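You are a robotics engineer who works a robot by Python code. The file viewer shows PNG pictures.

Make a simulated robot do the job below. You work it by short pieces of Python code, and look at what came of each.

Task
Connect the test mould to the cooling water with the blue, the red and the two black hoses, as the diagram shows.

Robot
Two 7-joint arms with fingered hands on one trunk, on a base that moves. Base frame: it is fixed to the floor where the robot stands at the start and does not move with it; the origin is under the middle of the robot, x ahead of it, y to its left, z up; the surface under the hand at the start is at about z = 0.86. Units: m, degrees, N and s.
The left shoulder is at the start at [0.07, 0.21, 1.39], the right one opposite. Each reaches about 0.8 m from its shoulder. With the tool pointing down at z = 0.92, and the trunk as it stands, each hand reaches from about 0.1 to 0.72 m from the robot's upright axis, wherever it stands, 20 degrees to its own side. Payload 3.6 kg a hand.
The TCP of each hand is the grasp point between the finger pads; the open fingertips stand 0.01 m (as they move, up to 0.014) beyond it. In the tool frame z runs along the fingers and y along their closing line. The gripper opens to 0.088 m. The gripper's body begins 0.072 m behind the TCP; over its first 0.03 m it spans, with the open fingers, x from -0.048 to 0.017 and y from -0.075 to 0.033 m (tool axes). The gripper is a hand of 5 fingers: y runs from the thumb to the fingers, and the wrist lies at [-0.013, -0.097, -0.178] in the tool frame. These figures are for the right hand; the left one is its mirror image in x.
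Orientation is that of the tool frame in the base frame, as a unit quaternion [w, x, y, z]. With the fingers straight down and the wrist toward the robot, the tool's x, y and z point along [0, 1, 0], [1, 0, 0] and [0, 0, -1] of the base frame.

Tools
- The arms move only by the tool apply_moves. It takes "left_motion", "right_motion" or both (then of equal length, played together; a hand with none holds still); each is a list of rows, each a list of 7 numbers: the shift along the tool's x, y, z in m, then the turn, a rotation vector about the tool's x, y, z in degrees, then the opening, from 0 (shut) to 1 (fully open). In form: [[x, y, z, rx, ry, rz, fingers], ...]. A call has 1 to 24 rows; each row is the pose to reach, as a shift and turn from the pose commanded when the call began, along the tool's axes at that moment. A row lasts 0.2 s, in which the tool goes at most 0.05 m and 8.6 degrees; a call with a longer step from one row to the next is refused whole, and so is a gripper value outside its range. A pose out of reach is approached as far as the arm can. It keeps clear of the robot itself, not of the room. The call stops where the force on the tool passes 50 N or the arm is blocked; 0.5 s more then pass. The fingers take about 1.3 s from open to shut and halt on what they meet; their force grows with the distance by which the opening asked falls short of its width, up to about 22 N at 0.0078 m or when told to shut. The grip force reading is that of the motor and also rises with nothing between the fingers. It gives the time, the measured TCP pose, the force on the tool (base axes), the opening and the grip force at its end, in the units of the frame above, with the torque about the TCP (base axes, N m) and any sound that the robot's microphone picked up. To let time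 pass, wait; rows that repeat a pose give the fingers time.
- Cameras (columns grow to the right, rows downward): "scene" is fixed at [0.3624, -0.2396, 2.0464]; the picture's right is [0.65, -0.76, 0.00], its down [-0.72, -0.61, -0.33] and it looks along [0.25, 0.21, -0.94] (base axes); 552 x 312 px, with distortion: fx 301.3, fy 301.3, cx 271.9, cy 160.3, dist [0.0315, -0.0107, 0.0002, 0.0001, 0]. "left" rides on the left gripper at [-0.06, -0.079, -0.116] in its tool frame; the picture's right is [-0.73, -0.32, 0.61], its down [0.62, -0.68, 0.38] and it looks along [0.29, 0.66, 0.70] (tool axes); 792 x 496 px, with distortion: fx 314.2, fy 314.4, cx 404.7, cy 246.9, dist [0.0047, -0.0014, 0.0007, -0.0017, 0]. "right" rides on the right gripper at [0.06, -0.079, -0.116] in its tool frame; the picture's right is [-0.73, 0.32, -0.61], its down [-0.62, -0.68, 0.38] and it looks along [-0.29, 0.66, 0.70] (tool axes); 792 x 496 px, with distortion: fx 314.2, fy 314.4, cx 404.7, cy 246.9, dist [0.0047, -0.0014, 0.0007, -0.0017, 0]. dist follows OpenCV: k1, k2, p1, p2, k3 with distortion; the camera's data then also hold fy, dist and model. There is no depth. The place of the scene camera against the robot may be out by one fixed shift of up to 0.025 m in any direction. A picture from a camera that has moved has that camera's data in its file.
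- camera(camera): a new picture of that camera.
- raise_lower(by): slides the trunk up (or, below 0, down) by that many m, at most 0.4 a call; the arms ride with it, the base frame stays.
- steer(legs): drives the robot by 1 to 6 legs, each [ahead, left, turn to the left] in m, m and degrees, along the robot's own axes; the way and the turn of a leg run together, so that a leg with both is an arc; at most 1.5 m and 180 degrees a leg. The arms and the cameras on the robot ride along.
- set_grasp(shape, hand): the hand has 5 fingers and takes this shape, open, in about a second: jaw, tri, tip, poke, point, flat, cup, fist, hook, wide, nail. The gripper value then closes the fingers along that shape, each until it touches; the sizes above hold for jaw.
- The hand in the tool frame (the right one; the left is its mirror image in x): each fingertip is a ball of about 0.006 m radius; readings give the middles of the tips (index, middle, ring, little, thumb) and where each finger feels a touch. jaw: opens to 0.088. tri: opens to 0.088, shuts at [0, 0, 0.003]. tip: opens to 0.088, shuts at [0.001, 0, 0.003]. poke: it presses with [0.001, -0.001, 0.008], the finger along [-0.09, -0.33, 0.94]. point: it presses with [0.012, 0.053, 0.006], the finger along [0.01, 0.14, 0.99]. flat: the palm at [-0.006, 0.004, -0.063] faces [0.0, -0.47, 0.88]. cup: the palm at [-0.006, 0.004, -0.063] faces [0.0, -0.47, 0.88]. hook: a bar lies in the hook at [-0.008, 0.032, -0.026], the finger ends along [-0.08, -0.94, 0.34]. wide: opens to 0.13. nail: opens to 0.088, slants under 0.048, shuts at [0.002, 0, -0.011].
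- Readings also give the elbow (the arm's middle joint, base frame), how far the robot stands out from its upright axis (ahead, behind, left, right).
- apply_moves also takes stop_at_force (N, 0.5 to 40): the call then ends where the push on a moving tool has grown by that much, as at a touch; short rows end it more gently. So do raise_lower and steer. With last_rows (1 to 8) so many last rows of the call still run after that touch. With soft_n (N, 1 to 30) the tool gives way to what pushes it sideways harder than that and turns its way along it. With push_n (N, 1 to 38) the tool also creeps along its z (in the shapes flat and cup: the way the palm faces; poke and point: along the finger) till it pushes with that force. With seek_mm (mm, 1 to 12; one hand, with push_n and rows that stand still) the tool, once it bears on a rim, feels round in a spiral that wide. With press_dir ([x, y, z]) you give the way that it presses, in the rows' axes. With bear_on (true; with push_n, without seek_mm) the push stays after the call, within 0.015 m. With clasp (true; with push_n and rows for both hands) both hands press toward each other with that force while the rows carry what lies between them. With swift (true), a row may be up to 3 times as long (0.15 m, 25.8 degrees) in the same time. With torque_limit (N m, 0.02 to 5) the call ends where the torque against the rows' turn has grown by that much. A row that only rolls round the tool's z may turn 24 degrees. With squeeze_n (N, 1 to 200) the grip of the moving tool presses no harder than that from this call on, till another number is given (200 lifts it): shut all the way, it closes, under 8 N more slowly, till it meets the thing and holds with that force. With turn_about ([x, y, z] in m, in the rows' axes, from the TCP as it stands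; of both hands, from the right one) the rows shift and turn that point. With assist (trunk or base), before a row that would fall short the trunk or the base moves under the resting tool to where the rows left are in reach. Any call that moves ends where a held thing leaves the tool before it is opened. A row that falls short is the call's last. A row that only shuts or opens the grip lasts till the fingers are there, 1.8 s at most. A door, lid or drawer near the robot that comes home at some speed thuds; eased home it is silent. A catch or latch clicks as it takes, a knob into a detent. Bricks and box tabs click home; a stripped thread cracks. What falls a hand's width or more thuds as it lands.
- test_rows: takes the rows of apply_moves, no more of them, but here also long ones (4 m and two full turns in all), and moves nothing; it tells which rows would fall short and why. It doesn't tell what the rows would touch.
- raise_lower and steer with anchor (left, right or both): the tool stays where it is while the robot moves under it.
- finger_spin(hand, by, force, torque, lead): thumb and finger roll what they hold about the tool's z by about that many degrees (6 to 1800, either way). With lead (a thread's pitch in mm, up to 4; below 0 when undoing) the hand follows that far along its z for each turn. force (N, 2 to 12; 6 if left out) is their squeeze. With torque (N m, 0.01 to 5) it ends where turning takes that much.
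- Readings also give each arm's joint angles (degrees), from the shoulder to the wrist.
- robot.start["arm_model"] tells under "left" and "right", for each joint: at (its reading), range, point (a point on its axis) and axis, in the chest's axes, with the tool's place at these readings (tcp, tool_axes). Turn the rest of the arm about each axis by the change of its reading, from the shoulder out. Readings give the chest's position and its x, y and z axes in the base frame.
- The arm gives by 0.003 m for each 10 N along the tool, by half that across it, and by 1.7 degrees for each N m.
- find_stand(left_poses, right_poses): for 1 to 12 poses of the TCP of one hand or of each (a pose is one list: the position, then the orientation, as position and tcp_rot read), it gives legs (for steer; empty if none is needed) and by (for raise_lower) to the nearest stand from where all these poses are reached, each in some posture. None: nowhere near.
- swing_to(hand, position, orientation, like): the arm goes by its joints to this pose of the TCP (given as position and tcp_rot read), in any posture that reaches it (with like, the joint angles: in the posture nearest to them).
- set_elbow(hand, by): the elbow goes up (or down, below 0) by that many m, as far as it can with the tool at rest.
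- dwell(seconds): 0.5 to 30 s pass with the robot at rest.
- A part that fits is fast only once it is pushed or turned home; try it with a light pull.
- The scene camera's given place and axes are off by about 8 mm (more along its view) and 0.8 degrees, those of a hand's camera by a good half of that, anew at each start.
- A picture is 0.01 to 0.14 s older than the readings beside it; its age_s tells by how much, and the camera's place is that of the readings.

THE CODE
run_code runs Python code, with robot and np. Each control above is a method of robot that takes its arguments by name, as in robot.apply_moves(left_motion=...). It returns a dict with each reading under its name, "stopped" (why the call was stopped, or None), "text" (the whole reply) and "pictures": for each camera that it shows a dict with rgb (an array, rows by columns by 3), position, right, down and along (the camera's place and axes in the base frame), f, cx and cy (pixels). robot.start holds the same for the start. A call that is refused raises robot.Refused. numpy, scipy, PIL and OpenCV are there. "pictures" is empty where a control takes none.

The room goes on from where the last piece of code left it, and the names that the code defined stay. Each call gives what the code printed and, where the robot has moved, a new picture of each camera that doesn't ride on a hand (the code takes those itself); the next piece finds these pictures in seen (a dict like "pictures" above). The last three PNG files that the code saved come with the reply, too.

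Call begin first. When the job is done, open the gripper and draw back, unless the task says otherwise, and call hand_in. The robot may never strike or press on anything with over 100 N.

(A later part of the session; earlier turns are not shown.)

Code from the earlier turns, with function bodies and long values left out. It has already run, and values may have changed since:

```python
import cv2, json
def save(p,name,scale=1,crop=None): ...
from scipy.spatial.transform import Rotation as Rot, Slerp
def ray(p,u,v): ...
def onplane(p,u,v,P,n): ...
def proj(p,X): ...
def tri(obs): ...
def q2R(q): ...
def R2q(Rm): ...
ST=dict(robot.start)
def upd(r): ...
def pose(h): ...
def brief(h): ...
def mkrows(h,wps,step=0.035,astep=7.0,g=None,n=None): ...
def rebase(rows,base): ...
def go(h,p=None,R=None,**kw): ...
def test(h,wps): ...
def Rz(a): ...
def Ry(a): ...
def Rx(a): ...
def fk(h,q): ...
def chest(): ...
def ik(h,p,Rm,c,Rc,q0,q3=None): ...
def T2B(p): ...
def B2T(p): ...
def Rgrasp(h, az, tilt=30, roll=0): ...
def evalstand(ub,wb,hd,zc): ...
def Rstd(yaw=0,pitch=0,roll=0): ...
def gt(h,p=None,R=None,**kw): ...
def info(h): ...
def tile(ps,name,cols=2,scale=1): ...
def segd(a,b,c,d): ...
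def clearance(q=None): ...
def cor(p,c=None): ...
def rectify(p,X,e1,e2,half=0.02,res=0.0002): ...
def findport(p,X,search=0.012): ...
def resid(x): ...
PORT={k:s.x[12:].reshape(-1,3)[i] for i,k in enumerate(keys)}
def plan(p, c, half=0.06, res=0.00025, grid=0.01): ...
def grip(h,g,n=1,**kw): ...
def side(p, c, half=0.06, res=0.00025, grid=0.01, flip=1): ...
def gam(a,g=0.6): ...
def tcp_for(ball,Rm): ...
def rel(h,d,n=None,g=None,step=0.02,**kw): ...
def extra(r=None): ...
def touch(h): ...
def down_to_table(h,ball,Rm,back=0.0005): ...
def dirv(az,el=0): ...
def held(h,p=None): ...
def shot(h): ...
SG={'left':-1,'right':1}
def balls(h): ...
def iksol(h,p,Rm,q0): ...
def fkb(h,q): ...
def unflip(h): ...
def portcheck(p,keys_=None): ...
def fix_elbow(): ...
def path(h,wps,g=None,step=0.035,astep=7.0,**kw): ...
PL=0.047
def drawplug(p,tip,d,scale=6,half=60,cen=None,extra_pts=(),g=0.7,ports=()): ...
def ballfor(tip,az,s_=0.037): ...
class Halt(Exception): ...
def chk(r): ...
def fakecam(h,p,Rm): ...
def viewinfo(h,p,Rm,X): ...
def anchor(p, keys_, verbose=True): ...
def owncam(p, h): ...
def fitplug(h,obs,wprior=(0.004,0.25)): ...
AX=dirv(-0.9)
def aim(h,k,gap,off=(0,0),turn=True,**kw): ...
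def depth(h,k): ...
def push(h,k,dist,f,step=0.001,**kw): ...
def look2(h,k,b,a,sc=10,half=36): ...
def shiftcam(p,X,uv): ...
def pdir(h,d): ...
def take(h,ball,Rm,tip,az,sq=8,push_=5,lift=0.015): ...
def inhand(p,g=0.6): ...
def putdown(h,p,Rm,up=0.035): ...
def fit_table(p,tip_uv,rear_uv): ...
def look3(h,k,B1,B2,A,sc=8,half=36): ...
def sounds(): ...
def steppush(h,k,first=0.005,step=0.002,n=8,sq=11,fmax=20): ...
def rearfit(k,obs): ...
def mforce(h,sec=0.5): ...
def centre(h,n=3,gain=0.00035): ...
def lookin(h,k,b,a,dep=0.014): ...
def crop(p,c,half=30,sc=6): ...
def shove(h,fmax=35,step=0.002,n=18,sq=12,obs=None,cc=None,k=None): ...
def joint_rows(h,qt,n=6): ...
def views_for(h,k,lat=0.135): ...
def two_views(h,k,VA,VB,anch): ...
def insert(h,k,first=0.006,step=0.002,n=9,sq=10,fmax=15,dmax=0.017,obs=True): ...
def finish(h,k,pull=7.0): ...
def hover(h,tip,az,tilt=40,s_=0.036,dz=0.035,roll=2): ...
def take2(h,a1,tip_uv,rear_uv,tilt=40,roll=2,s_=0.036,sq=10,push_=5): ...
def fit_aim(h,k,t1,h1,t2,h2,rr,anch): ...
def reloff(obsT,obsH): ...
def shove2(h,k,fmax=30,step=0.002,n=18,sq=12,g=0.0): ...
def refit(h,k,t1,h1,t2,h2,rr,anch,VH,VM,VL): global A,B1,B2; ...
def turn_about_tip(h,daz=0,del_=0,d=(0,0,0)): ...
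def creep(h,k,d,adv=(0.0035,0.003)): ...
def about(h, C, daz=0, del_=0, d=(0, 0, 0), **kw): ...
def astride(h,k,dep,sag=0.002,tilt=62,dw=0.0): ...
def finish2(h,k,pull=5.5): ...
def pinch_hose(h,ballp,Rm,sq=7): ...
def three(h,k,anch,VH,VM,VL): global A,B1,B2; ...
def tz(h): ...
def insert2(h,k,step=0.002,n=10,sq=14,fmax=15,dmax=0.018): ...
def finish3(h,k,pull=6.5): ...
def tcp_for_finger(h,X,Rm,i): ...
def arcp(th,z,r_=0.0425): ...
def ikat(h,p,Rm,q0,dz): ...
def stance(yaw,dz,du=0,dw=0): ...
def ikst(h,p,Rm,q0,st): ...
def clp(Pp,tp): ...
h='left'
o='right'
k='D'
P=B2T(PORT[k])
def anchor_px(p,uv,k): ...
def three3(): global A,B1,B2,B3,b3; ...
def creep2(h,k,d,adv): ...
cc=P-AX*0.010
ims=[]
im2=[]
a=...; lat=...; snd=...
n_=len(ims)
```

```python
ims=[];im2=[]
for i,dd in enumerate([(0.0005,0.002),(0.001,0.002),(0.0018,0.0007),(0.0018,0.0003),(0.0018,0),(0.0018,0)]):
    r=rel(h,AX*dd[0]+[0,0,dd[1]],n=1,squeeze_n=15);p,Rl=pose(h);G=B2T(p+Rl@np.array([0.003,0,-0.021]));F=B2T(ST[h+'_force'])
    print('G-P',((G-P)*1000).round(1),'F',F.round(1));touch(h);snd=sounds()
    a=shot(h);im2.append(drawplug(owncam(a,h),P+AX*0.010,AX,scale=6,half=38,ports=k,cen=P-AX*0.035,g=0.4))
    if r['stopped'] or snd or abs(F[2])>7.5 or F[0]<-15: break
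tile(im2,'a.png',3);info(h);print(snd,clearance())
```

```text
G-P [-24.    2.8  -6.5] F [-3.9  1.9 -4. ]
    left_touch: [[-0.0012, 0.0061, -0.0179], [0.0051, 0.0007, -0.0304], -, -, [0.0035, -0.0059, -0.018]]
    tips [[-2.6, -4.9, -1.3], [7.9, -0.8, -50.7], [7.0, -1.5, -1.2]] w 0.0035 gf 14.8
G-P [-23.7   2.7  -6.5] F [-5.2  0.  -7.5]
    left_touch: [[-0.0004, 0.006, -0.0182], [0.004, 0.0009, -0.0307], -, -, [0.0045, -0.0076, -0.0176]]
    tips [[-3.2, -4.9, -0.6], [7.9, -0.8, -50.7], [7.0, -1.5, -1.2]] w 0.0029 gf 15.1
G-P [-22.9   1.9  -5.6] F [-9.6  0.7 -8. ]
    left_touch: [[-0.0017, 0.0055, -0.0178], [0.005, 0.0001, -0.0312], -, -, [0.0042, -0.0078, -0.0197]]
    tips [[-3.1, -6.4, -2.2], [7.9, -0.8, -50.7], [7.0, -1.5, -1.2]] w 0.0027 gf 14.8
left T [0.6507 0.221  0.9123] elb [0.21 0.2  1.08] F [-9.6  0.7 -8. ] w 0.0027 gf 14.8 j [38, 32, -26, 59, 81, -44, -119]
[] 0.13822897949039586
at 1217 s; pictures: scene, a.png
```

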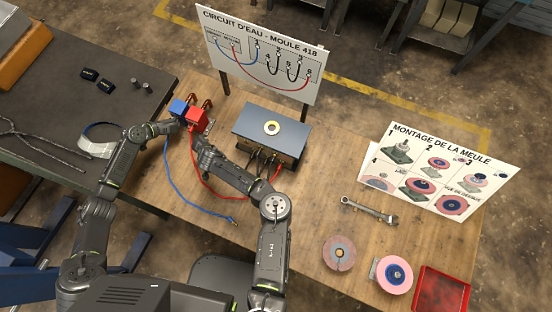

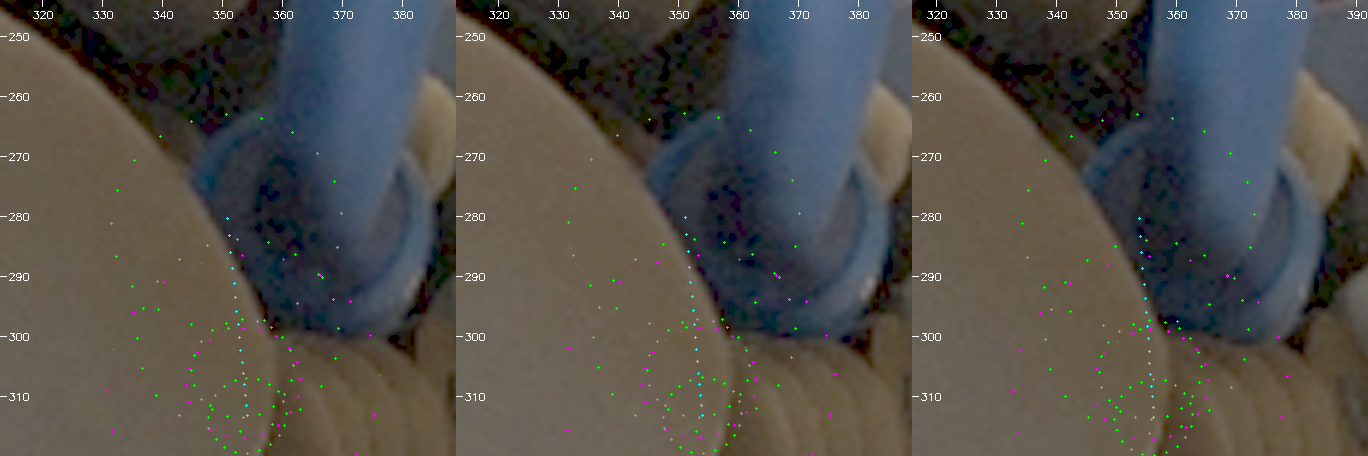

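```python
def st(tag=''):
    p,Rl=pose(h);G=B2T(p+Rl@np.array([0.003,0,-0.021]));F=B2T(ST[h+'_force']);print(tag,'G-P',((G-P)*1000).round(1),'F',F.round(1),'gf',ST[h+'_grip_force'],sounds());return F
def ov(dep=0.010): 
    a=shot(h);return drawplug(owncam(a,h),P+AX*dep,AX,scale=5,half=38,ports=k,cen=P-AX*0.035,g=0.4)
im2=[]
rel(h,-AX*0.002+[0,0,-0.001],n=1,squeeze_n=15);st()
grip(h,0.0,n=3,squeeze_n=4);st('loose');touch(h);im2.append(ov())
for i in range(3):
    r=about(h,P,del_=-2.0,d=[0,-0.0004,0.0003],squeeze_n=4);F=st();touch(h);im2.append(ov())
    if abs(F[2])>7: break
tile(im2,'a.png',4)
```

```text
G-P [-24.3   2.4  -4.2] F [-6.6  0.2 -4.9] gf 14.7 []
loose G-P [-23.    1.9  -3.3] F [-4.6  0.3 -3.7] gf 3.5 []
    left_touch: [[-0.0016, 0.0064, -0.0152], [0.0056, -0.0013, -0.0307], -, -, [0.0032, -0.0081, -0.0203]]
    tips [[-2.5, -1.7, 0.0], [8.5, -2.3, -50.3], [5.3, -2.2, -0.1]] w 0.002 gf 3.5
 G-P [-23.5   0.9  -2.7] F [-3.9 -0.3 -3.3] gf 4.1 []
    left_touch: [[0.0, 0.0063, -0.0152], [0.006, -0.001, -0.0296], -, -, [0.0036, -0.0085, -0.019]]
    tips [[-2.5, -1.7, 0.0], [8.1, -2.5, -48.9], [5.3, -2.2, -0.1]] w 0.0014 gf 4.1
 G-P [-23.4   0.6  -2.1] F [-4.2 -1.2 -3.8] gf 4.6 []
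    left_touch: [[-0.0007, 0.0068, -0.0159], [0.0046, -0.001, -0.0307], -, -, [0.0032, -0.008, -0.0197]]
    tips [[-2.6, -2.3, 1.2], [8.1, -2.5, -48.9], [5.3, -2.2, -0.1]] w 0.0014 gf 4.6
 G-P [-23.6   0.8  -0.4] F [-3.2 -0.4 -4.8] gf 4.3 []
    left_touch: [[-0.0012, 0.0071, -0.0149], [0.0049, -0.0006, -0.0293], -, -, [0.0029, -0.007, -0.0194]]
    tips [[-3.5, -0.8, 1.3], [8.1, -2.5, -48.9], [5.3, -2.2, -0.1]] w 0.0017 gf 4.3
at 1221 s; pictures: scene, a.png
```

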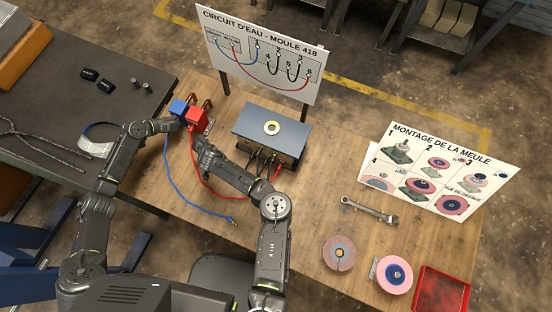

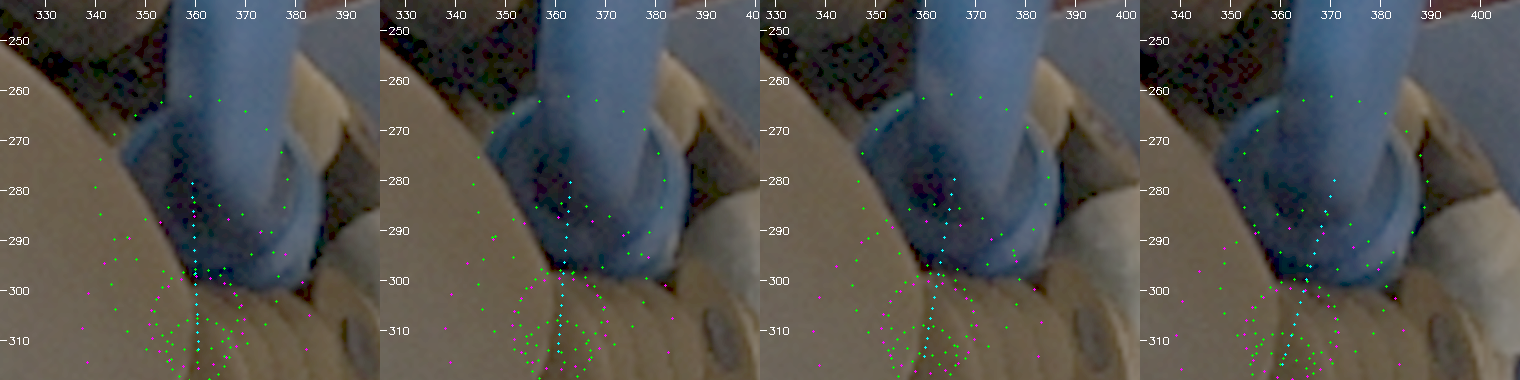

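```python
im2=[]
rel(h,[0,0,-0.0013],n=1,squeeze_n=14);F=st();touch(h)
for i in range(6):
    l=F-AX*(F@AX)+[0,0,0.8];lat=np.clip(l*0.00022,-0.001,0.001) if np.linalg.norm(l)>1.5 else np.zeros(3)
    r=rel(h,AX*0.0018+lat,n=1,squeeze_n=14);F=st();snd=sounds();touch(h)
    tl=[l_ for l_ in ST['text'].split('\n') if l_.startswith(h+'_touch')][0]
    im2.append(ov())
    if r['stopped'] or snd or F[0]<-16.5 or tl.count('-,')<2 and not tl.endswith('-]') and tl.count('[')>4: break
tile(im2,'a.png',3);info(h)
```

```text
G-P [-22.2   1.3  -1.4] F [-1.7  1.  -4.4] gf 13.4 []
    left_touch: [[-0.0018, 0.0066, -0.0154], [0.0051, 0.0002, -0.03], -, -, [0.0037, -0.0068, -0.0181]]
    tips [[-3.4, -3.9, -1.0], [7.3, -1.4, -49.9], [5.3, -1.2, -1.2]] w 0.0032 gf 13.4
 G-P [-21.7   1.2  -1.5] F [-5.   0.5 -3.1] gf 13.9 []
    left_touch: [[-0.0023, 0.0058, -0.0163], [0.0045, 0.0001, -0.0304], -, -, [0.0023, -0.0078, -0.0172]]
    tips [[-4.8, -4.2, -1.3], [7.3, -1.4, -49.9], [5.3, -1.2, -1.2]] w 0.0026 gf 13.9
 G-P [-21.6   2.   -3.5] F [-10.3   0.1  -2.9] gf 13.7 []
    left_touch: [[-0.0014, 0.0058, -0.0165], [0.0051, 0.0013, -0.0301], -, -, [0.0041, -0.007, -0.0179]]
    tips [[-3.0, -3.4, 0.1], [8.3, -0.9, -49.5], [6.0, -0.1, -0.5]] w 0.002 gf 13.7
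 G-P [-21.5   2.   -3.5] F [-13.1  -0.1  -3.2] gf 14.4 []
    left_touch: [[-0.0004, 0.0061, -0.0166], [0.005, 0.0004, -0.0294], -, -, [0.0066, -0.0019, -0.003]]
    tips [[-3.2, -4.0, -2.0], [8.3, -0.9, -49.5], [6.0, -0.1, -0.5]] w 0.0032 gf 14.4
 G-P [-21.2   2.   -3.4] F [-19.3   0.3  -0.8] gf 13.9 []
    left_touch: [[-0.0002, 0.0062, -0.0166], [0.0047, 0.0008, -0.0299], -, -, [0.0072, -0.0015, -0.0002]]
    tips [[-3.2, -4.0, -2.0], [8.3, -0.9, -49.5], [6.0, -0.1, -0.5]] w 0.0035 gf 13.9
left T [0.6507 0.2209 0.9132] elb [0.23 0.2  1.09] F [-19.3   0.3  -0.8] w 0.0035 gf 13.9 j [42, 31, -29, 55, 78, -49, -115]
at 1224 s; pictures: scene, a.png
```

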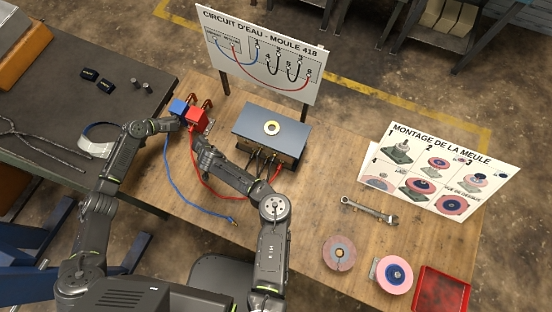

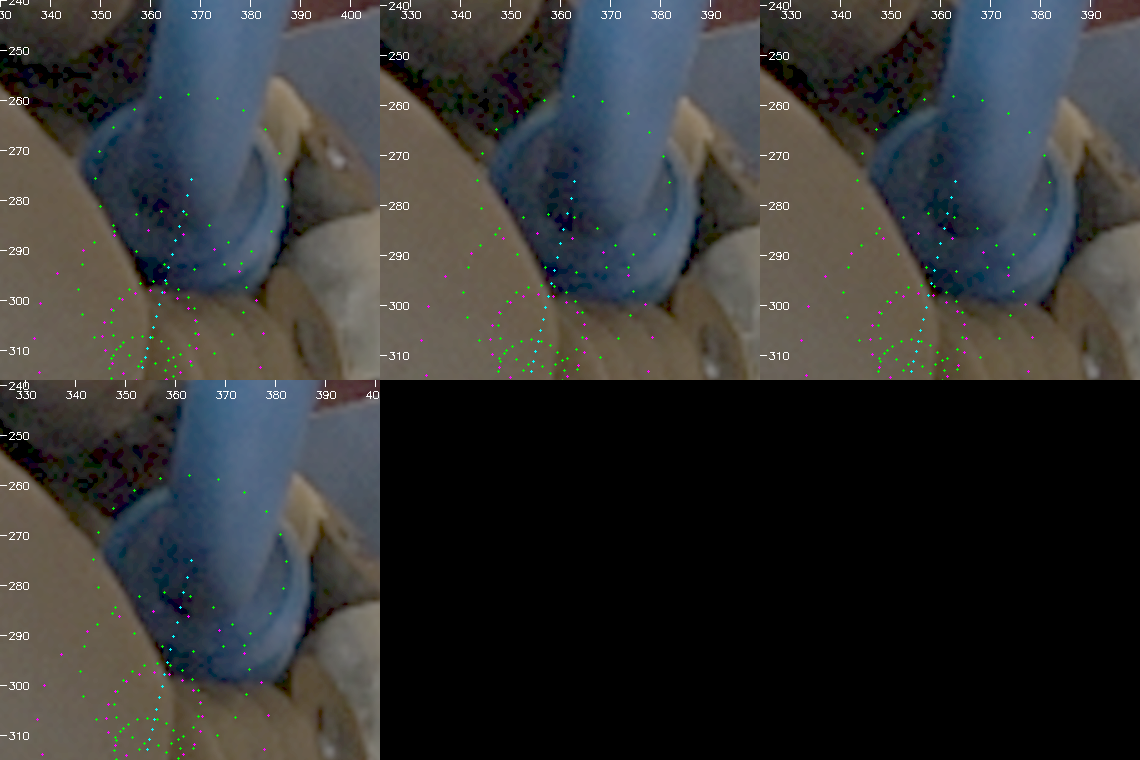

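```python
rel(h,-AX*0.0055,n=2,squeeze_n=10);st()
grip(h,0.06,squeeze_n=6);st();grip(h,0.14);st();touch(h);grip(h,0.24);st();grip(h,0.36);st();touch(h)
i0=ov()
rel(h,[-0.012,0,0.0],n=3);st();i1=ov();rel(h,[-0.012,0,0.045],step=0.01);info(h);print(clearance())
b3=shot(o);a=shot(h)
tile([drawplug(b3,P+AX*0.008,AX,scale=10,half=36,ports=k),drawplug(owncam(a,h),P+AX*0.008,AX,scale=8,half=45,ports=k)],'a.png',2);tile([i0,i1],'b.png',2)
```

```text
G-P [-20.    0.2  -4.5] F [-3.   0.7 -1.8] gf 9.8 []
 G-P [-20.4   0.1  -4.1] F [-2.6  0.3 -1.6] gf 0.0 []
 G-P [-22.    1.7  -0.1] F [-0.4  0.3  4.5] gf 0.0 []
    left_touch: [-, [0.0044, 0.001, -0.0244], -, -, -]
    tips [[-1.0, 10.8, 1.5], [6.6, -3.9, -42.9], [-0.7, -8.7, 0.6]] w 0.0138 gf 0.0
 G-P [-23.7   0.7   1. ] F [-5.8  0.5  8.4] gf 0.3 []
 G-P [-25.3   3.8   1.9] F [-11.4   2.8   3. ] gf 0.1 []
    left_touch: [[0.0043, 0.0231, 0.0094], [0.0039, 0.0024, -0.0208], -, -, -]
    tips [[-0.3, 22.0, 3.0], [7.0, -4.6, -38.9], [0.1, -21.6, 3.2]] w 0.0297 gf 0.1
 G-P [-31.6  -1.    0.5] F [ 1.7 -1.6  3.3] gf 0.1 []
left T [0.627  0.2203 0.959 ] elb [0.2  0.24 1.1 ] F [-0.3 -0.4  0.9] w 0.0309 gf 0.0 j [38, 39, -27, 72, 76, -52, -102]
0.11762488031495578
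at 1233 s; pictures: scene, a.png, b.png
```

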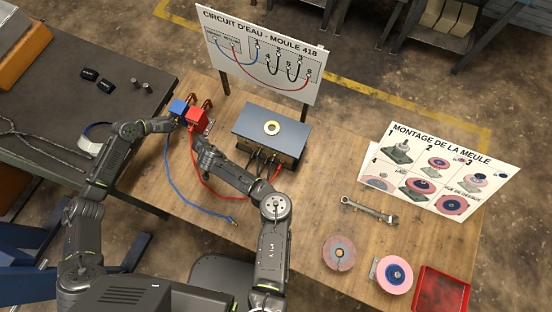

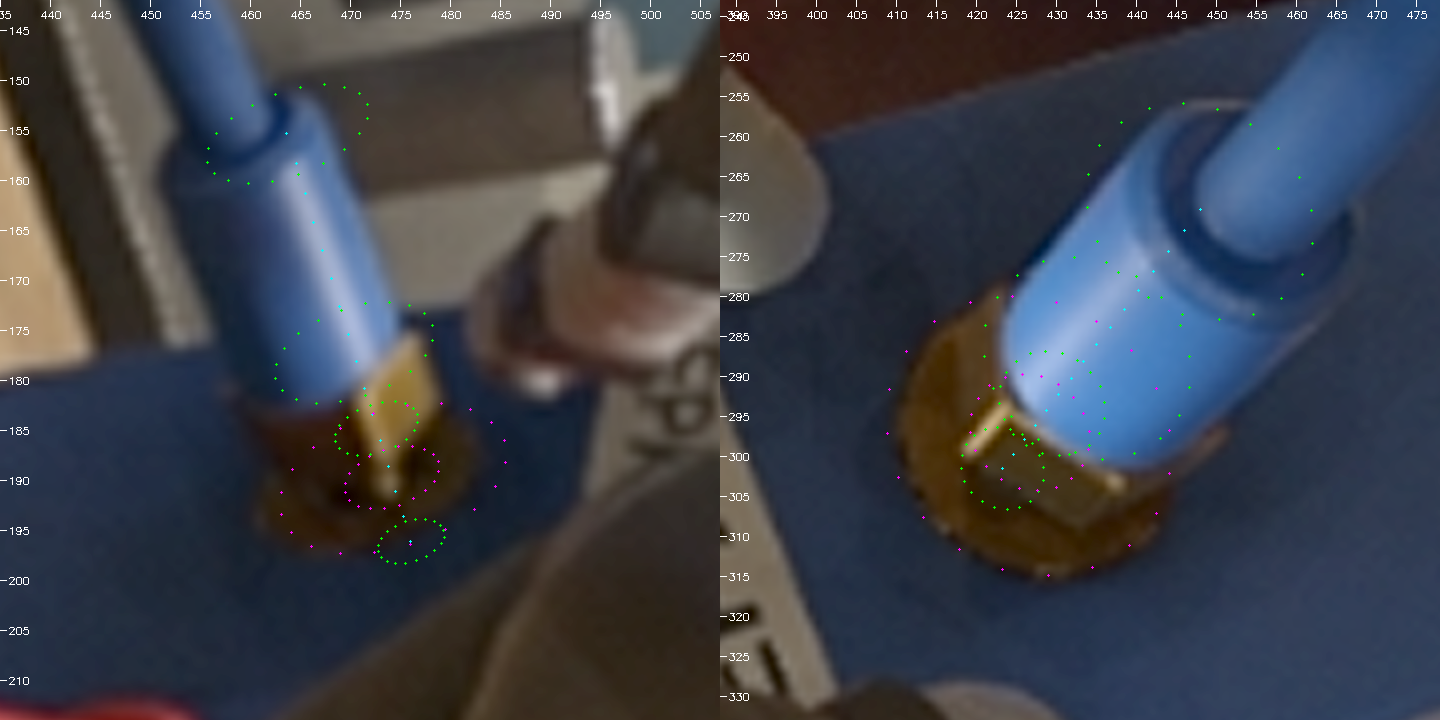

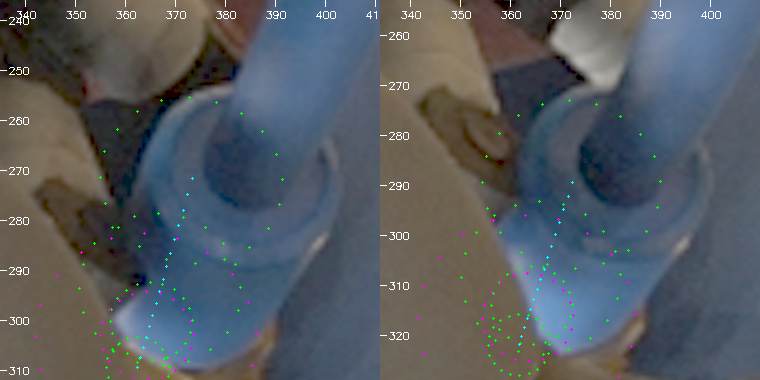

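```python
Rm=Rgrasp(h,1,62,0);dep=0.0095;ball=P-AX*(PL-dep+0.0115)+[0,0,-0.0015];tg=tcp_for(ball,Rm)
chk(gt(h,tg+[-0.004,0,0.03],Rm,step=0.015,astep=5));print(clearance())
if clearance()<0.1: fix_elbow();print(clearance())
chk(gt(h,tg,Rm,step=0.005,stop_at_force=3));print(clearance())
a0=shot(h)
grip(h,0.055,n=2,squeeze_n=10);touch(h);balls(h);print(P)
b3=shot(o);a=shot(h)
tile([drawplug(b3,P+AX*dep,AX,scale=6,half=44,ports=k,cen=ball),drawplug(owncam(a0,h),P+AX*dep,AX,scale=6,half=44,ports=k,cen=ball),drawplug(owncam(a,h),P+AX*dep,AX,scale=6,half=44,ports=k,cen=ball)],'b.png',3)
```

```text
left T [0.6042 0.2137 0.9641] elb [0.17 0.23 1.07] F [ 0.1 -0.1  0.8] w 0.0309 gf 0.1 j [28, 38, -14, 70, 100, -56, -142]
0.10118639640718448
left T [0.6074 0.2146 0.9332] elb [0.18 0.21 1.06] F [ 0.9 -0.3 -0.2] w 0.0309 gf 0.1 j [29, 34, -14, 62, 102, -57, -150]
0.10999678152663207
    tips [[-2.3, 6.4, 3.2], [7.0, -3.1, -47.0], [-0.7, -7.5, 2.3]] w 0.0056 gf 4.9
balls [[0.6091, 0.208, 0.9299], [0.5688, 0.2169, 0.9615], [0.6088, 0.2219, 0.9317]]
[0.6603 0.2137 0.9335]
at 1241 s; pictures: scene, b.png
```

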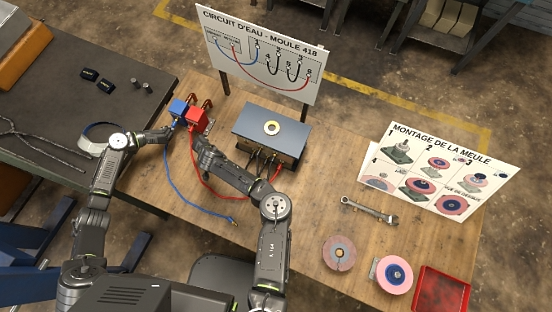

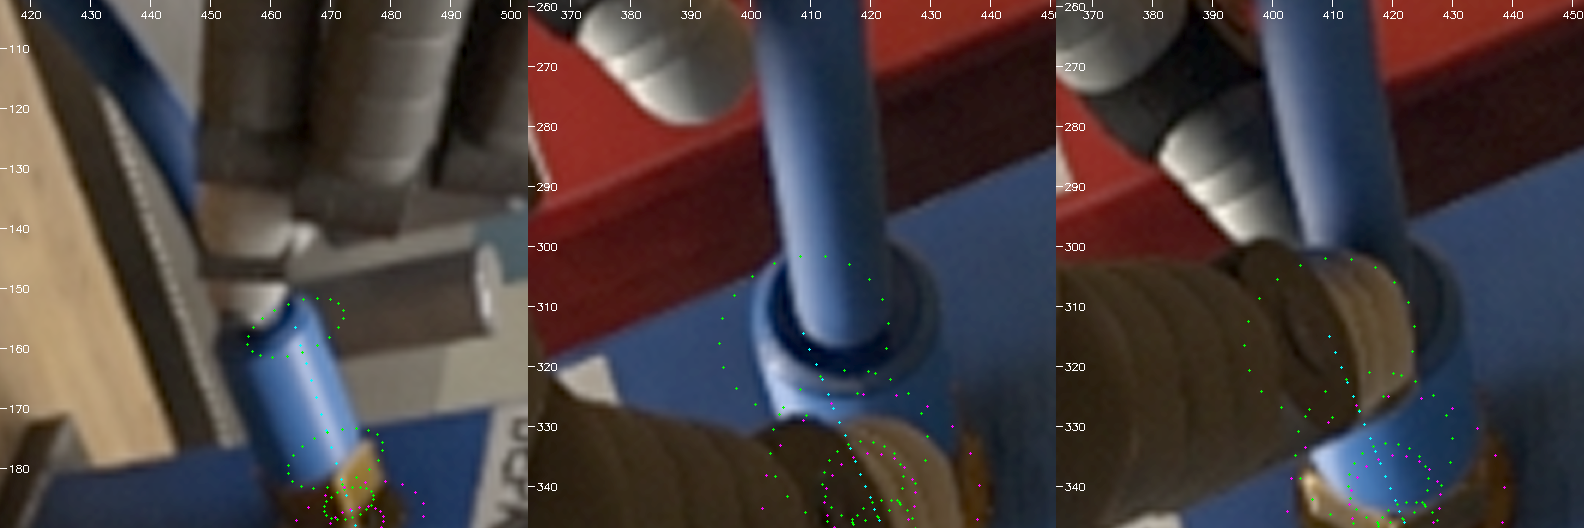

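```python
grip(h,0.16);rel(h,[0.001,-0.0008,-0.002],n=1);grip(h,0.04,n=2,squeeze_n=10);a0=shot(h);balls(h)
rel(h,[0,0.0008,0.003],n=2);balls(h);info(h)
b3=shot(o);a=shot(h)
tile([drawplug(b3,P+AX*dep,AX,scale=6,half=44,ports=k,cen=ball),drawplug(owncam(a0,h),P+AX*dep,AX,scale=6,half=44,ports=k,cen=ball),drawplug(owncam(a,h),P+AX*dep,AX,scale=6,half=44,ports=k,cen=ball)],'b.png',3)
```

```text
balls [[0.6132, 0.2042, 0.9281], [0.5744, 0.215, 0.9569], [0.612, 0.2227, 0.9295]]
balls [[0.6136, 0.2059, 0.9309], [0.577, 0.2164, 0.9585], [0.6131, 0.2248, 0.9321]]
left T [0.6102 0.2141 0.9335] elb [0.18 0.21 1.06] F [-0.4 -1.2 -0.3] w 0.0034 gf 0.1 j [29, 34, -14, 62, 102, -57, -150]
at 1246 s; pictures: scene, b.png
```

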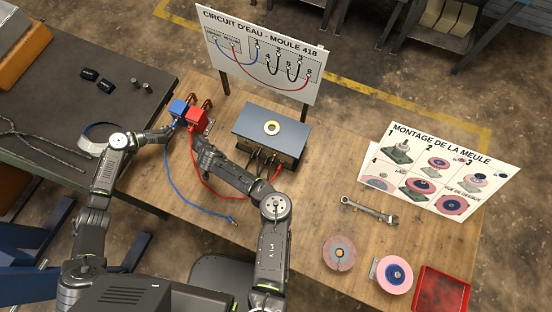

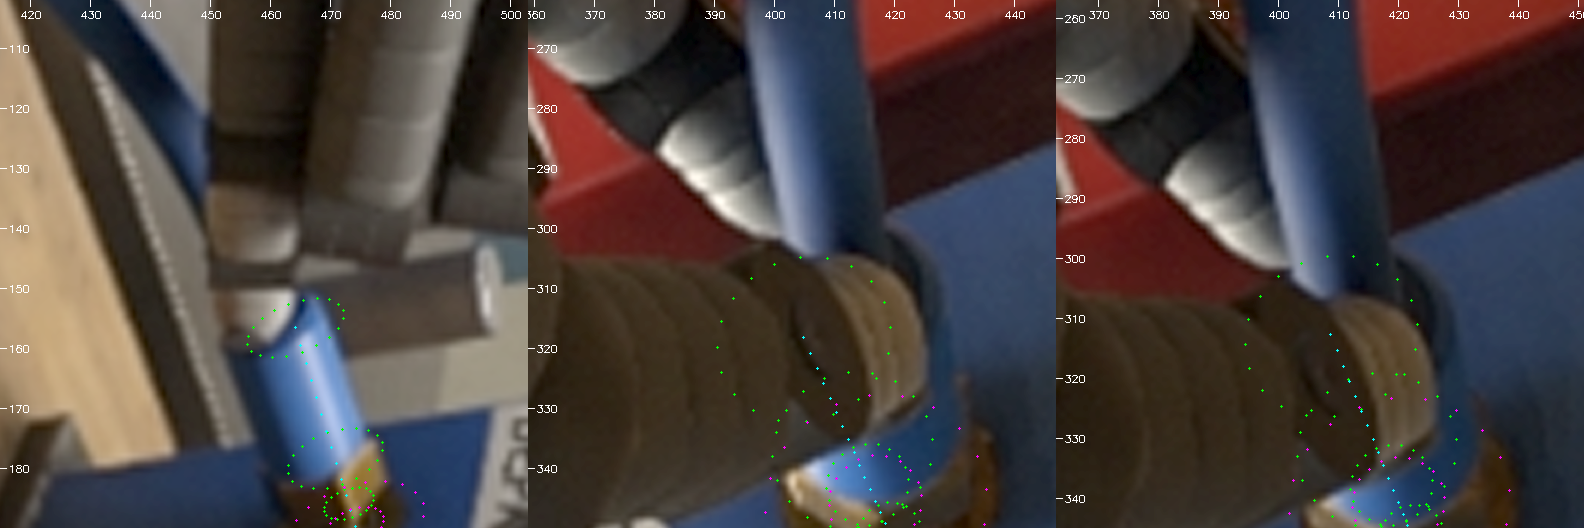

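```python
rel(h,[0,0,0.0015],n=1)
r,ims=shove2(h,k,fmax=22,g=0.035,n=10)
touch(h);tile(ims,'a.png',4);print(clearance())
```

```text
0 balls [[-47.5, -4.8, -1.3], [-47.5, 12.5, 0.2]] F [-2.8 -0.7 -1. ] gf 0.3 []
1 balls [[-47.1, -5.9, -0.7], [-48.4, 12.0, -0.6]] F [-6.7  0.6 -1. ] gf 0.6 []
2 balls [[-42.6, -8.1, -2.1], [-43.4, 9.2, -2.0]] F [-5.  -0.6 -1.3] gf 0.1 []
3 balls [[-42.0, -7.9, -1.6], [-42.9, 9.3, -1.5]] F [-6.1 -1.  -2.5] gf 0.9 []
4 balls [[-40.5, -8.2, -1.7], [-43.2, 9.2, -2.6]] F [-10.1  -1.2  -1.3] gf 1.0 []
5 balls [[-40.4, -8.2, -1.8], [-43.0, 9.1, -2.7]] F [-12.3  -0.4  -1.7] gf 0.5 []
6 balls [[-38.1, -7.4, -2.9], [-41.3, 9.6, -4.0]] F [-15.   -0.1  -0.1] gf 0.6 []
7 balls [[-37.5, -6.9, -2.5], [-40.7, 10.8, -4.9]] F [-17.5  -1.1  -1.9] gf 0.9 []
8 balls [[-33.7, -7.2, -3.5], [-36.9, 10.5, -5.9]] F [-15.2  -0.5  -1.2] gf 0.7 ['heard: snap']
    left_touch: [[0.0, 0.0051, 0.0063], -, -, -, [-0.0016, -0.0081, 0.0077]]
    tips [[-0.7, 7.2, 4.1], [6.7, -2.8, -41.0], [-4.1, -10.5, 2.6]] w 0.0021 gf 0.7
0.11958190457591905
at 1252 s; pictures: scene, a.png
```

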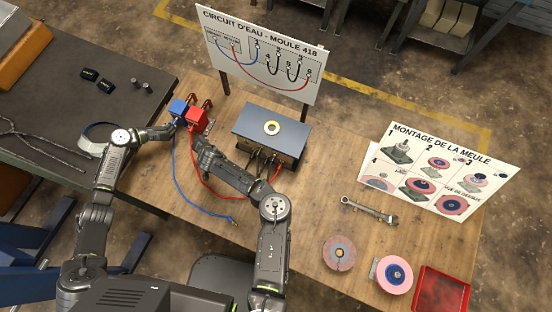

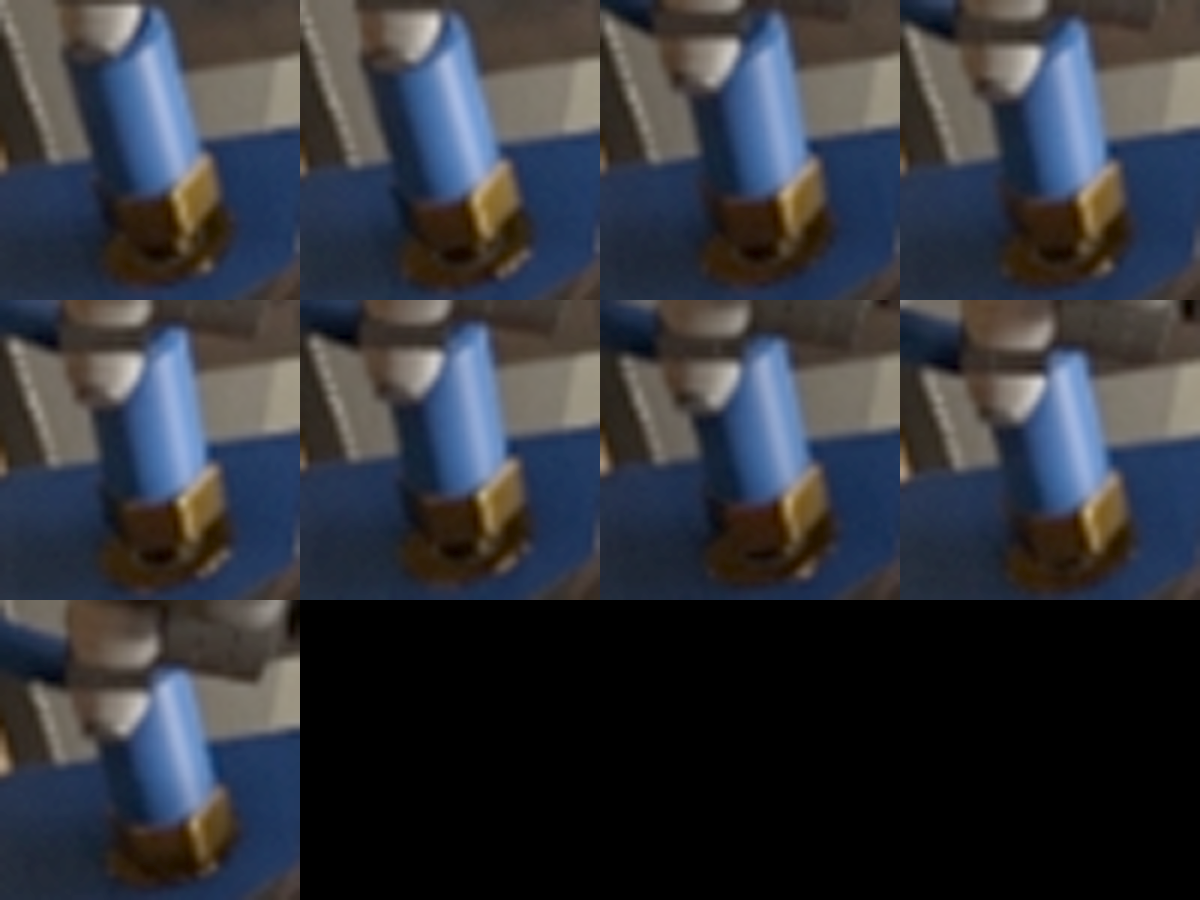

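```python
rel(h,-AX*0.009+[0,0,0.002],n=2);print(B2T(ST[h+'_force']).round(1),sounds());grip(h,0.0,squeeze_n=10)
for i in range(5):
    r=rel(h,-AX*0.002,n=1);F=B2T(ST[h+'_force']);print('pull',F.round(1),sounds())
    if F[0]>5.5 or r['stopped'] or sounds(): break
im=crop(shot(o),P-AX*0.018,25,8)
rel(h,AX*0.003,n=1);grip(h,0.32);rel(h,[-0.004,0,0.04]);print(clearance())
tile([im,crop(shot(o),P-AX*0.018,25,8)],'a.png',2)
chk(gt(o,[0.57,0.03,1.06],Rgrasp(o,-10,18),step=0.025))
chk(gt(o,[0.47,-0.10,1.08],Rgrasp(o,-20,12),step=0.03))
b=shot(o);save(b,'b.png');save(plan(owncam(b,o),[0.42,-0.05,0.867],half=0.16,res=0.0005,grid=0.02),'c.png')
```

```text
[-1.  -0.3 -0.7] []
pull [3.6 0.3 0.7] []
pull [4.1 0.8 0.9] []
STOPPED stopped in row 1 (left hand): the held thing left the tool; the commanded pose is now the measured one
pull [-0.2  0.3  0. ] []
0.10257090085858804
right T [0.57   0.0294 1.0607] elb [ 0.44 -0.35  1.24] F [-0.2 -0.4 -0.6] w 0.0271 gf 0.1 j [84, 7, -88, 79, 63, -54, 3]
right T [ 0.4682 -0.1017  1.0786] elb [ 0.43 -0.48  1.24] F [0.6 0.7 0.4] w 0.0271 gf 0.0 j [83, 32, -86, 122, 56, -67, 31]
at 1263 s; pictures: scene, a.png, b.png, c.png
```

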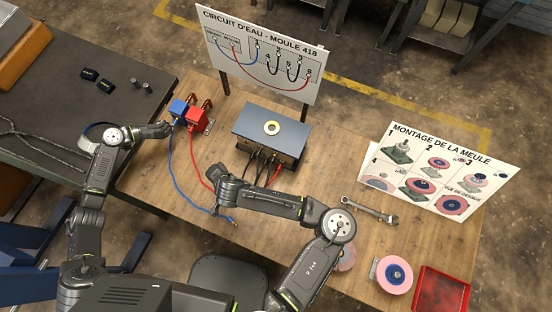

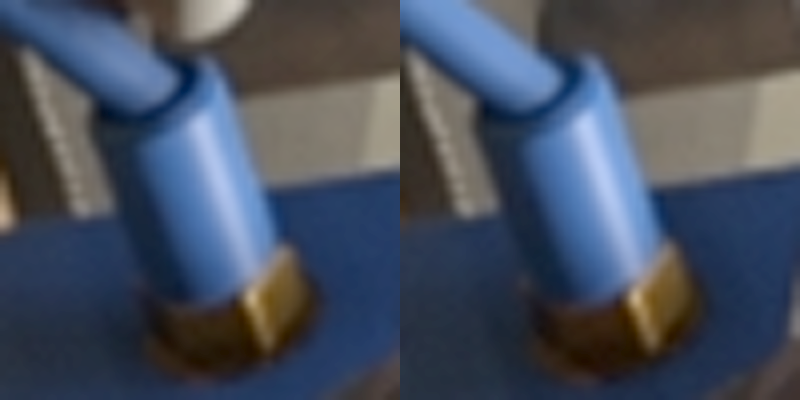

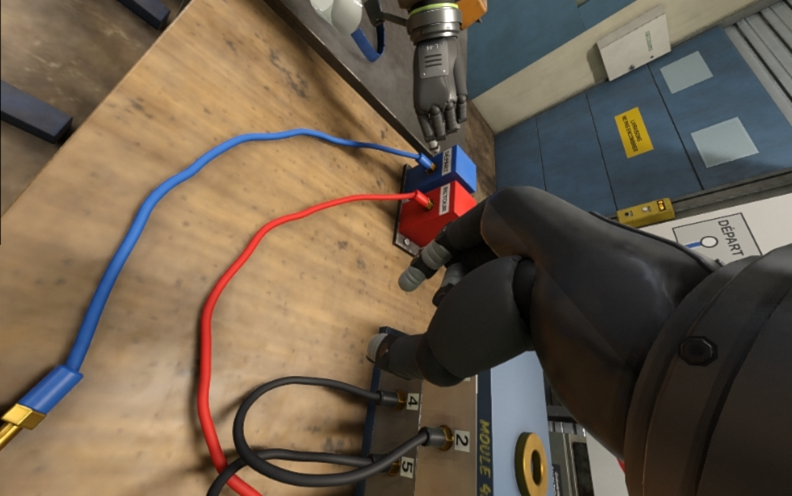

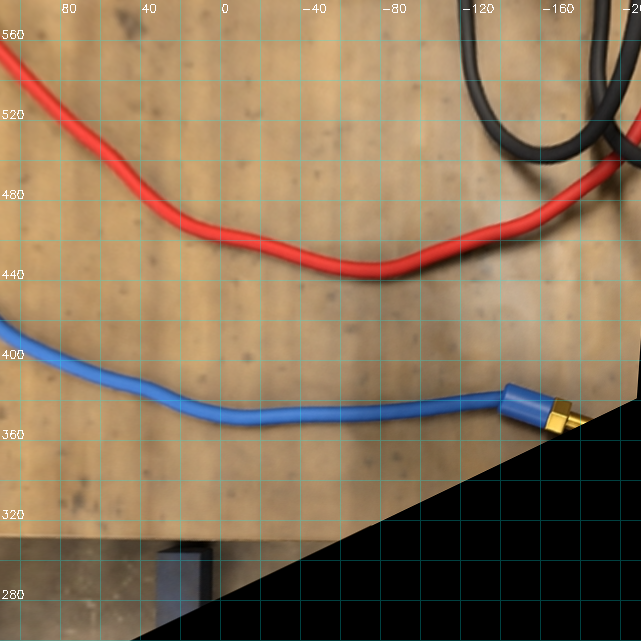

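```python
chk(gt('left',[0.58,0.17,1.03],Rgrasp('left',12,45,5),step=0.02));print(clearance())
chk(gt('left',[0.53,0.07,1.04],Rgrasp('left',25,28,0),step=0.025));print(clearance())
upd(robot.set_elbow(hand='left',by=-0.06));info('left');print(clearance())
chk(gt('right',[0.45,-0.22,1.06],Rgrasp('right',-25,15,0),step=0.03))
r=upd(robot.raise_lower(by=0.08,anchor='both'));print(r['stopped']);info('left');info('right');print(clearance())
c0,Rc=chest();P=B2T(PORT['1'])
for yaw in (0,-10):
    st_=stance(yaw,0);print('--',yaw)
    for pp,Rr in [([0.595,P[1]+0.14,P[2]+0.02],Rgrasp('left',14,15)),([0.63,P[1]+0.105,P[2]+0.15],Rgrasp('left',5,5))]:
        for q3 in (-40,-70):
            q,e,pts=ikst('left',pp,Rr,[50,40,q3,80,80,-44,-50],st_);print(' L',q.round().astype(int).tolist(),round(e,3),'cl',round(clp(pts,pp),3))
    for pp,Rr in [([0.39,-0.15,0.871],Rgrasp('right',-25,40,2)),([0.36,-0.17,0.871],Rgrasp('right',-45,20,6)),([0.63,-0.10,0.98],Rgrasp('right',-1,40,2))]:
        q,e,pts=ikst('right',pp,Rr,[10,30,-65,120,-10,-45,0],st_);print(' R',q.round().astype(int).tolist(),round(e,3),pts[3].round(2))
```

```text
left T [0.5806 0.1705 1.0297] elb [0.16 0.26 1.1 ] F [-0.7 -0.3 -0.4] w 0.0284 gf 0.0 j [33, 46, -24, 96, 73, -59, -87]
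0.11050881953532125
left T [0.5296 0.0705 1.0385] elb [0.17 0.25 1.1 ] F [0.3 0.4 0.1] w 0.0284 gf 0.1 j [34, 43, -30, 113, 60, -69, -43]
0.14001637921089885
left T [0.5304 0.0693 1.0389] elb [0.18 0.2  1.05] F [-0.5 -0.   0. ] w 0.0284 gf 0.3 j [28, 32, -17, 113, 54, -80, -51]
0.17671832700009715
right T [ 0.4499 -0.2167  1.0597] elb [ 0.38 -0.58  1.24] F [0.3 0.5 0. ] w 0.0271 gf 0.0 j [81, 54, -88, 139, 50, -66, 32]
None
left T [0.5304 0.0692 1.0386] elb [0.15 0.19 1.11] F [-0.6 -0.   0.5] w 0.0284 gf 0.0 j [20, 31, -19, 107, 50, -70, -57]
right T [ 0.4514 -0.2163  1.0609] elb [ 0.37 -0.58  1.28] F [0.  0.4 0.1] w 0.0271 gf 0.1 j [70, 53, -94, 135, 34, -60, 34]
0.19113711635587313
-- 0
 L [45, 26, -40, 71, 72, -68, -71] 0.0 cl 0.185
 L [59, 35, -70, 71, 93, -52, -68] 0.0 cl 0.146
 L [66, 20, -47, 59, 85, -81, -69] 0.01 cl 0.211
 L [78, 21, -70, 50, 104, -77, -73] 0.0 cl 0.214
 R [3, 22, -65, 107, -36, -57, 14] 0.0 [ 0.18 -0.48  1.05]
 R [2, 26, -65, 113, -29, -65, 36] 0.0 [ 0.18 -0.5   1.06]
 R [45, 22, -65, 82, 33, -36, -32] 0.0 [ 0.36 -0.44  1.15]
-- -10
 L [38, 43, -40, 83, 79, -61, -65] 0.0 cl 0.148
 L [55, 52, -70, 83, 95, -46, -64] 0.0 cl 0.122
 L [61, 37, -45, 71, 89, -81, -63] 0.007 cl 0.191
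 L [75, 40, -70, 67, 106, -73, -66] 0.0 cl 0.184
 R [3, 15, -65, 102, -33, -51, 3] 0.0 [ 0.13 -0.46  1.04]
 R [2, 19, -65, 109, -25, -60, 25] 0.0 [ 0.12 -0.48  1.05]
 R [47, 8, -65, 70, 40, -35, -46] 0.0 [ 0.33 -0.42  1.15]
at 1275 s; pictures: scene
```

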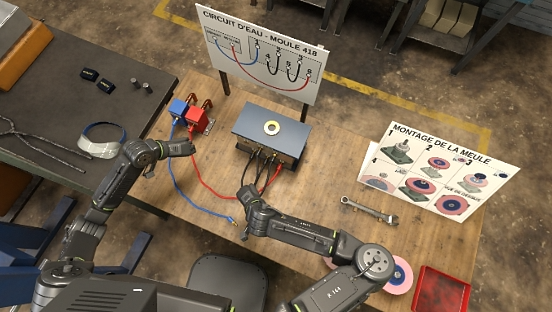

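```python
h='right';o='left';k='1'
upd(robot.set_elbow(hand=h,by=-0.12))
grip(h,0.05,squeeze_n=7)
Rm=Rgrasp(h,-45,20,-2)
chk(gt(h,[0.39,-0.19,0.98],Rm,step=0.03))
C=np.array([0.381,-0.142,0.0]);off=-B2T(Rm@np.array([0,0.008,0.003]))
def arcp(th,z,r_=0.041): return C+dirv(th)*r_+[0,0,z]+off
chk(gt(h,arcp(-128,0.905),Rm,step=0.02));balls(h)
b0=shot(h)
save(plan(owncam(b0,h),[0.38,-0.16,0.869],half=0.06,res=0.0002,grid=0.01),'c.png')
```

```text
right T [ 0.3891 -0.1884  0.9811] elb [ 0.44 -0.4   1.32] F [ 0.6 -0.2 -0.5] w 0.0028 gf 0.0 j [88, 17, -135, 132, 19, -81, 96]
right T [ 0.3501 -0.1798  0.9071] elb [ 0.43 -0.33  1.28] F [ 0.3 -0.5  0.3] w 0.0028 gf 0.0 j [82, 1, -146, 122, 16, -81, 112]
balls [[0.3562, -0.1745, 0.9028], [0.3452, -0.1766, 0.947], [0.3454, -0.1859, 0.9036]]
at 1282 s; pictures: scene, c.png
```

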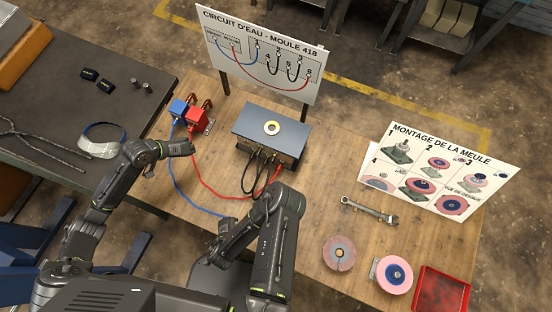

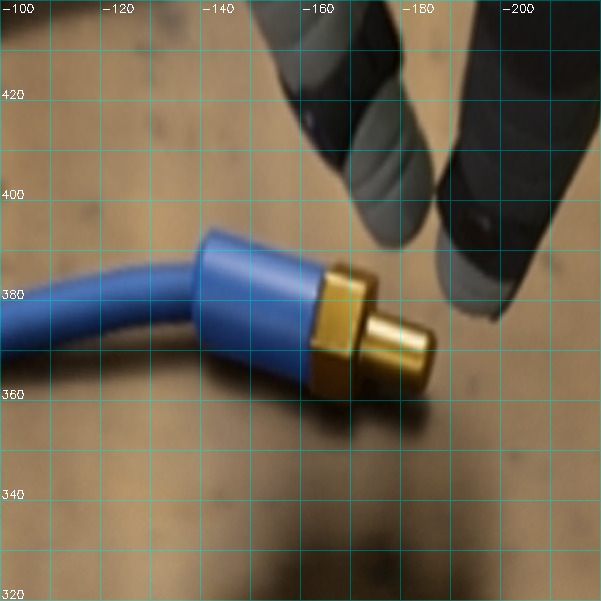

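```python
rel(h,[0,0,0.05],step=0.02)
chk(gt(h,[0.42,-0.30,0.97],Rgrasp(h,-10,30,0),step=0.03))
for i in range(3):
    upd(robot.set_elbow(hand=h,by=-0.1));info(h)
    if B2T(ST['right_elbow'])[2]<1.14: break
```

```text
right T [ 0.4221 -0.2991  0.9696] elb [ 0.36 -0.6   1.33] F [0.9 0.1 0.1] w 0.0028 gf 0.0 j [91, 55, -148, 134, -20, -44, 60]
right T [ 0.4214 -0.3008  0.9699] elb [ 0.25 -0.65  1.22] F [-0.1 -0.4 -0.1] w 0.0028 gf 0.1 j [27, 68, -74, 134, 5, -40, 11]
right T [ 0.4219 -0.3006  0.9694] elb [ 0.14 -0.61  1.13] F [-0.8  0.9 -0.6] w 0.0028 gf 0.1 j [-16, 46, -22, 134, 26, -49, -34]
at 1288 s; pictures: scene
```

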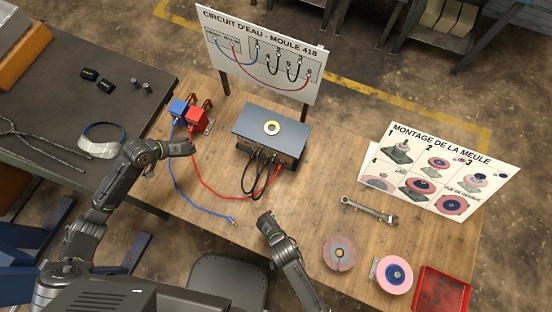

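```python
Rm=Rgrasp(h,-30,25,-2);off=-B2T(Rm@np.array([0,0.008,0.003]))
C=np.array([0.382,-0.140,0.0])
chk(gt(h,arcp(-129,0.92,0.044),Rm,step=0.025));balls(h)
r=gt(h,arcp(-129,0.8705,0.044),Rm,step=0.004,stop_at_force=2);balls(h)
wps=[(T2B(arcp(th,0.8705,0.042)),Rm) for th in np.linspace(-120,-36,12)]
r=path(h,wps,step=0.005,stop_at_force=4);balls(h)
rel(h,[-0.003,-0.004,0],n=1);rel(h,[-0.01,0,0.032],step=0.01);info(h)
b0=shot(h)
save(plan(owncam(b0,h),[0.40,-0.15,0.869],half=0.06,res=0.0002,grid=0.01),'c.png')
```

```text
right T [ 0.3499 -0.1793  0.9249] elb [ 0.06 -0.44  1.05] F [-0.7 -0.4  0. ] w 0.0028 gf 0.0 j [-21, 10, -38, 126, -20, -64, -19]
balls [[0.3548, -0.1727, 0.9207], [0.3409, -0.1759, 0.9641], [0.3472, -0.1866, 0.9215]]
right T [ 0.3489 -0.1795  0.8736] elb [ 0.06 -0.46  1.05] F [-0.5  0.2  0.3] w 0.0028 gf 0.1 j [-20, 13, -40, 117, -21, -54, -12]
balls [[0.3538, -0.1729, 0.8695], [0.3402, -0.1765, 0.9129], [0.3462, -0.1868, 0.8701]]
balls [[0.4148, -0.1637, 0.8683], [0.4012, -0.1673, 0.9118], [0.4073, -0.1776, 0.8691]]
right T [ 0.3965 -0.1761  0.9034] elb [ 0.11 -0.45  1.05] F [0.7 0.4 0.2] w 0.0028 gf 0.0 j [-11, 13, -38, 118, -12, -62, -16]
at 1301 s; pictures: scene, c.png
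```

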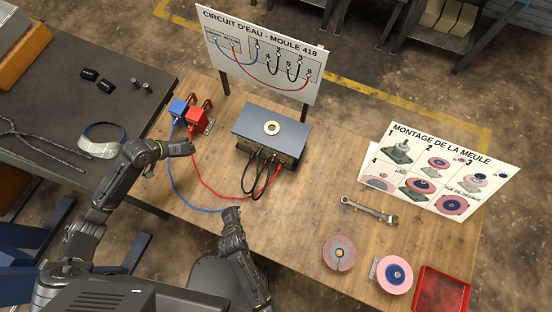

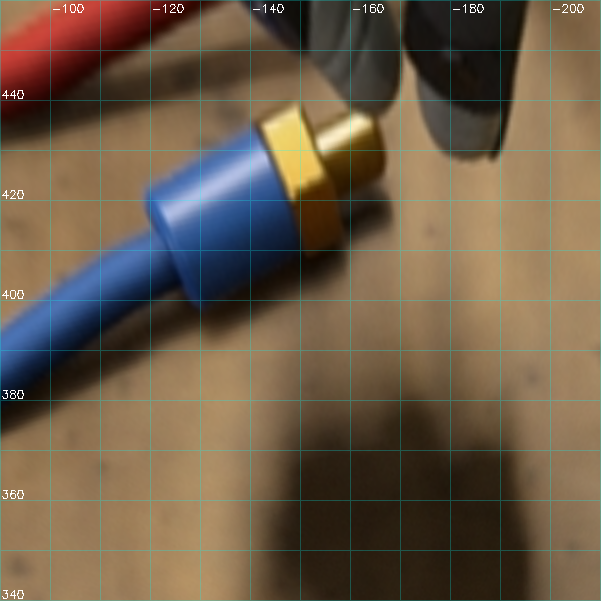

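```python
tip=np.array([0.4315,-0.166,0.869]);az=-62
ball=ballfor(tip,az,0.034);Rm=Rgrasp(h,az,40,SG[h]*2)
print(test(h,[(T2B(tcp_for(ball,Rm)+[0,0,0.035]),Rm),(T2B(tcp_for(ball,Rm)),Rm)]))
q,e,el=iksol(h,tcp_for(ball,Rm),Rm,ST['right_joint angles']);print(q.round(),e,el)
```

```text
every row is in reach
right fingertips at the last pose, as now bent (base frame): [[0.443, -0.005, 0.868], [0.419, 0.002, 0.907], [0.421, -0.005, 0.921], [0.423, -0.009, 0.931], [0.432, -0.016, 0.869]]
[-11. -13. -38.  87. -68. -64.  21.] 3.0907675533199956e-12 [ 0.0876 -0.31    1.0551]
at 1301 s; pictures: scene
```

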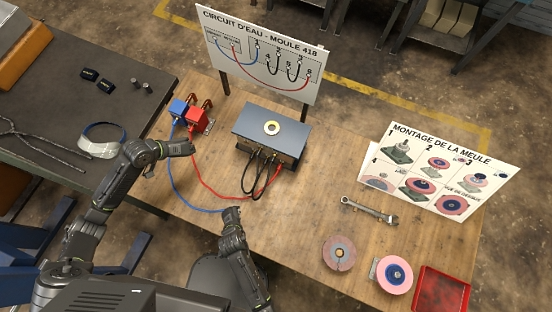

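```python
ball,Rm=hover(h,tip,az,s_=0.034)
a1=shot(h)
save(drawplug(owncam(a1,h),tip,dirv(az),scale=8,half=55,g=0.6),'a.png');save(a1,'b.png')
print(np.degrees(Rot.from_matrix(pose(h)[1].T@Rm).magnitude()))
```

```text
right T [ 0.4146 -0.133   0.9053] elb [ 0.13 -0.35  1.04] F [ 0.9 -0.1  1.1] w 0.026 gf 0.1 j [-3, -4, -51, 95, -56, -79, 21]
0.45322411713695576
at 1304 s; pictures: scene, a.png, b.png
```

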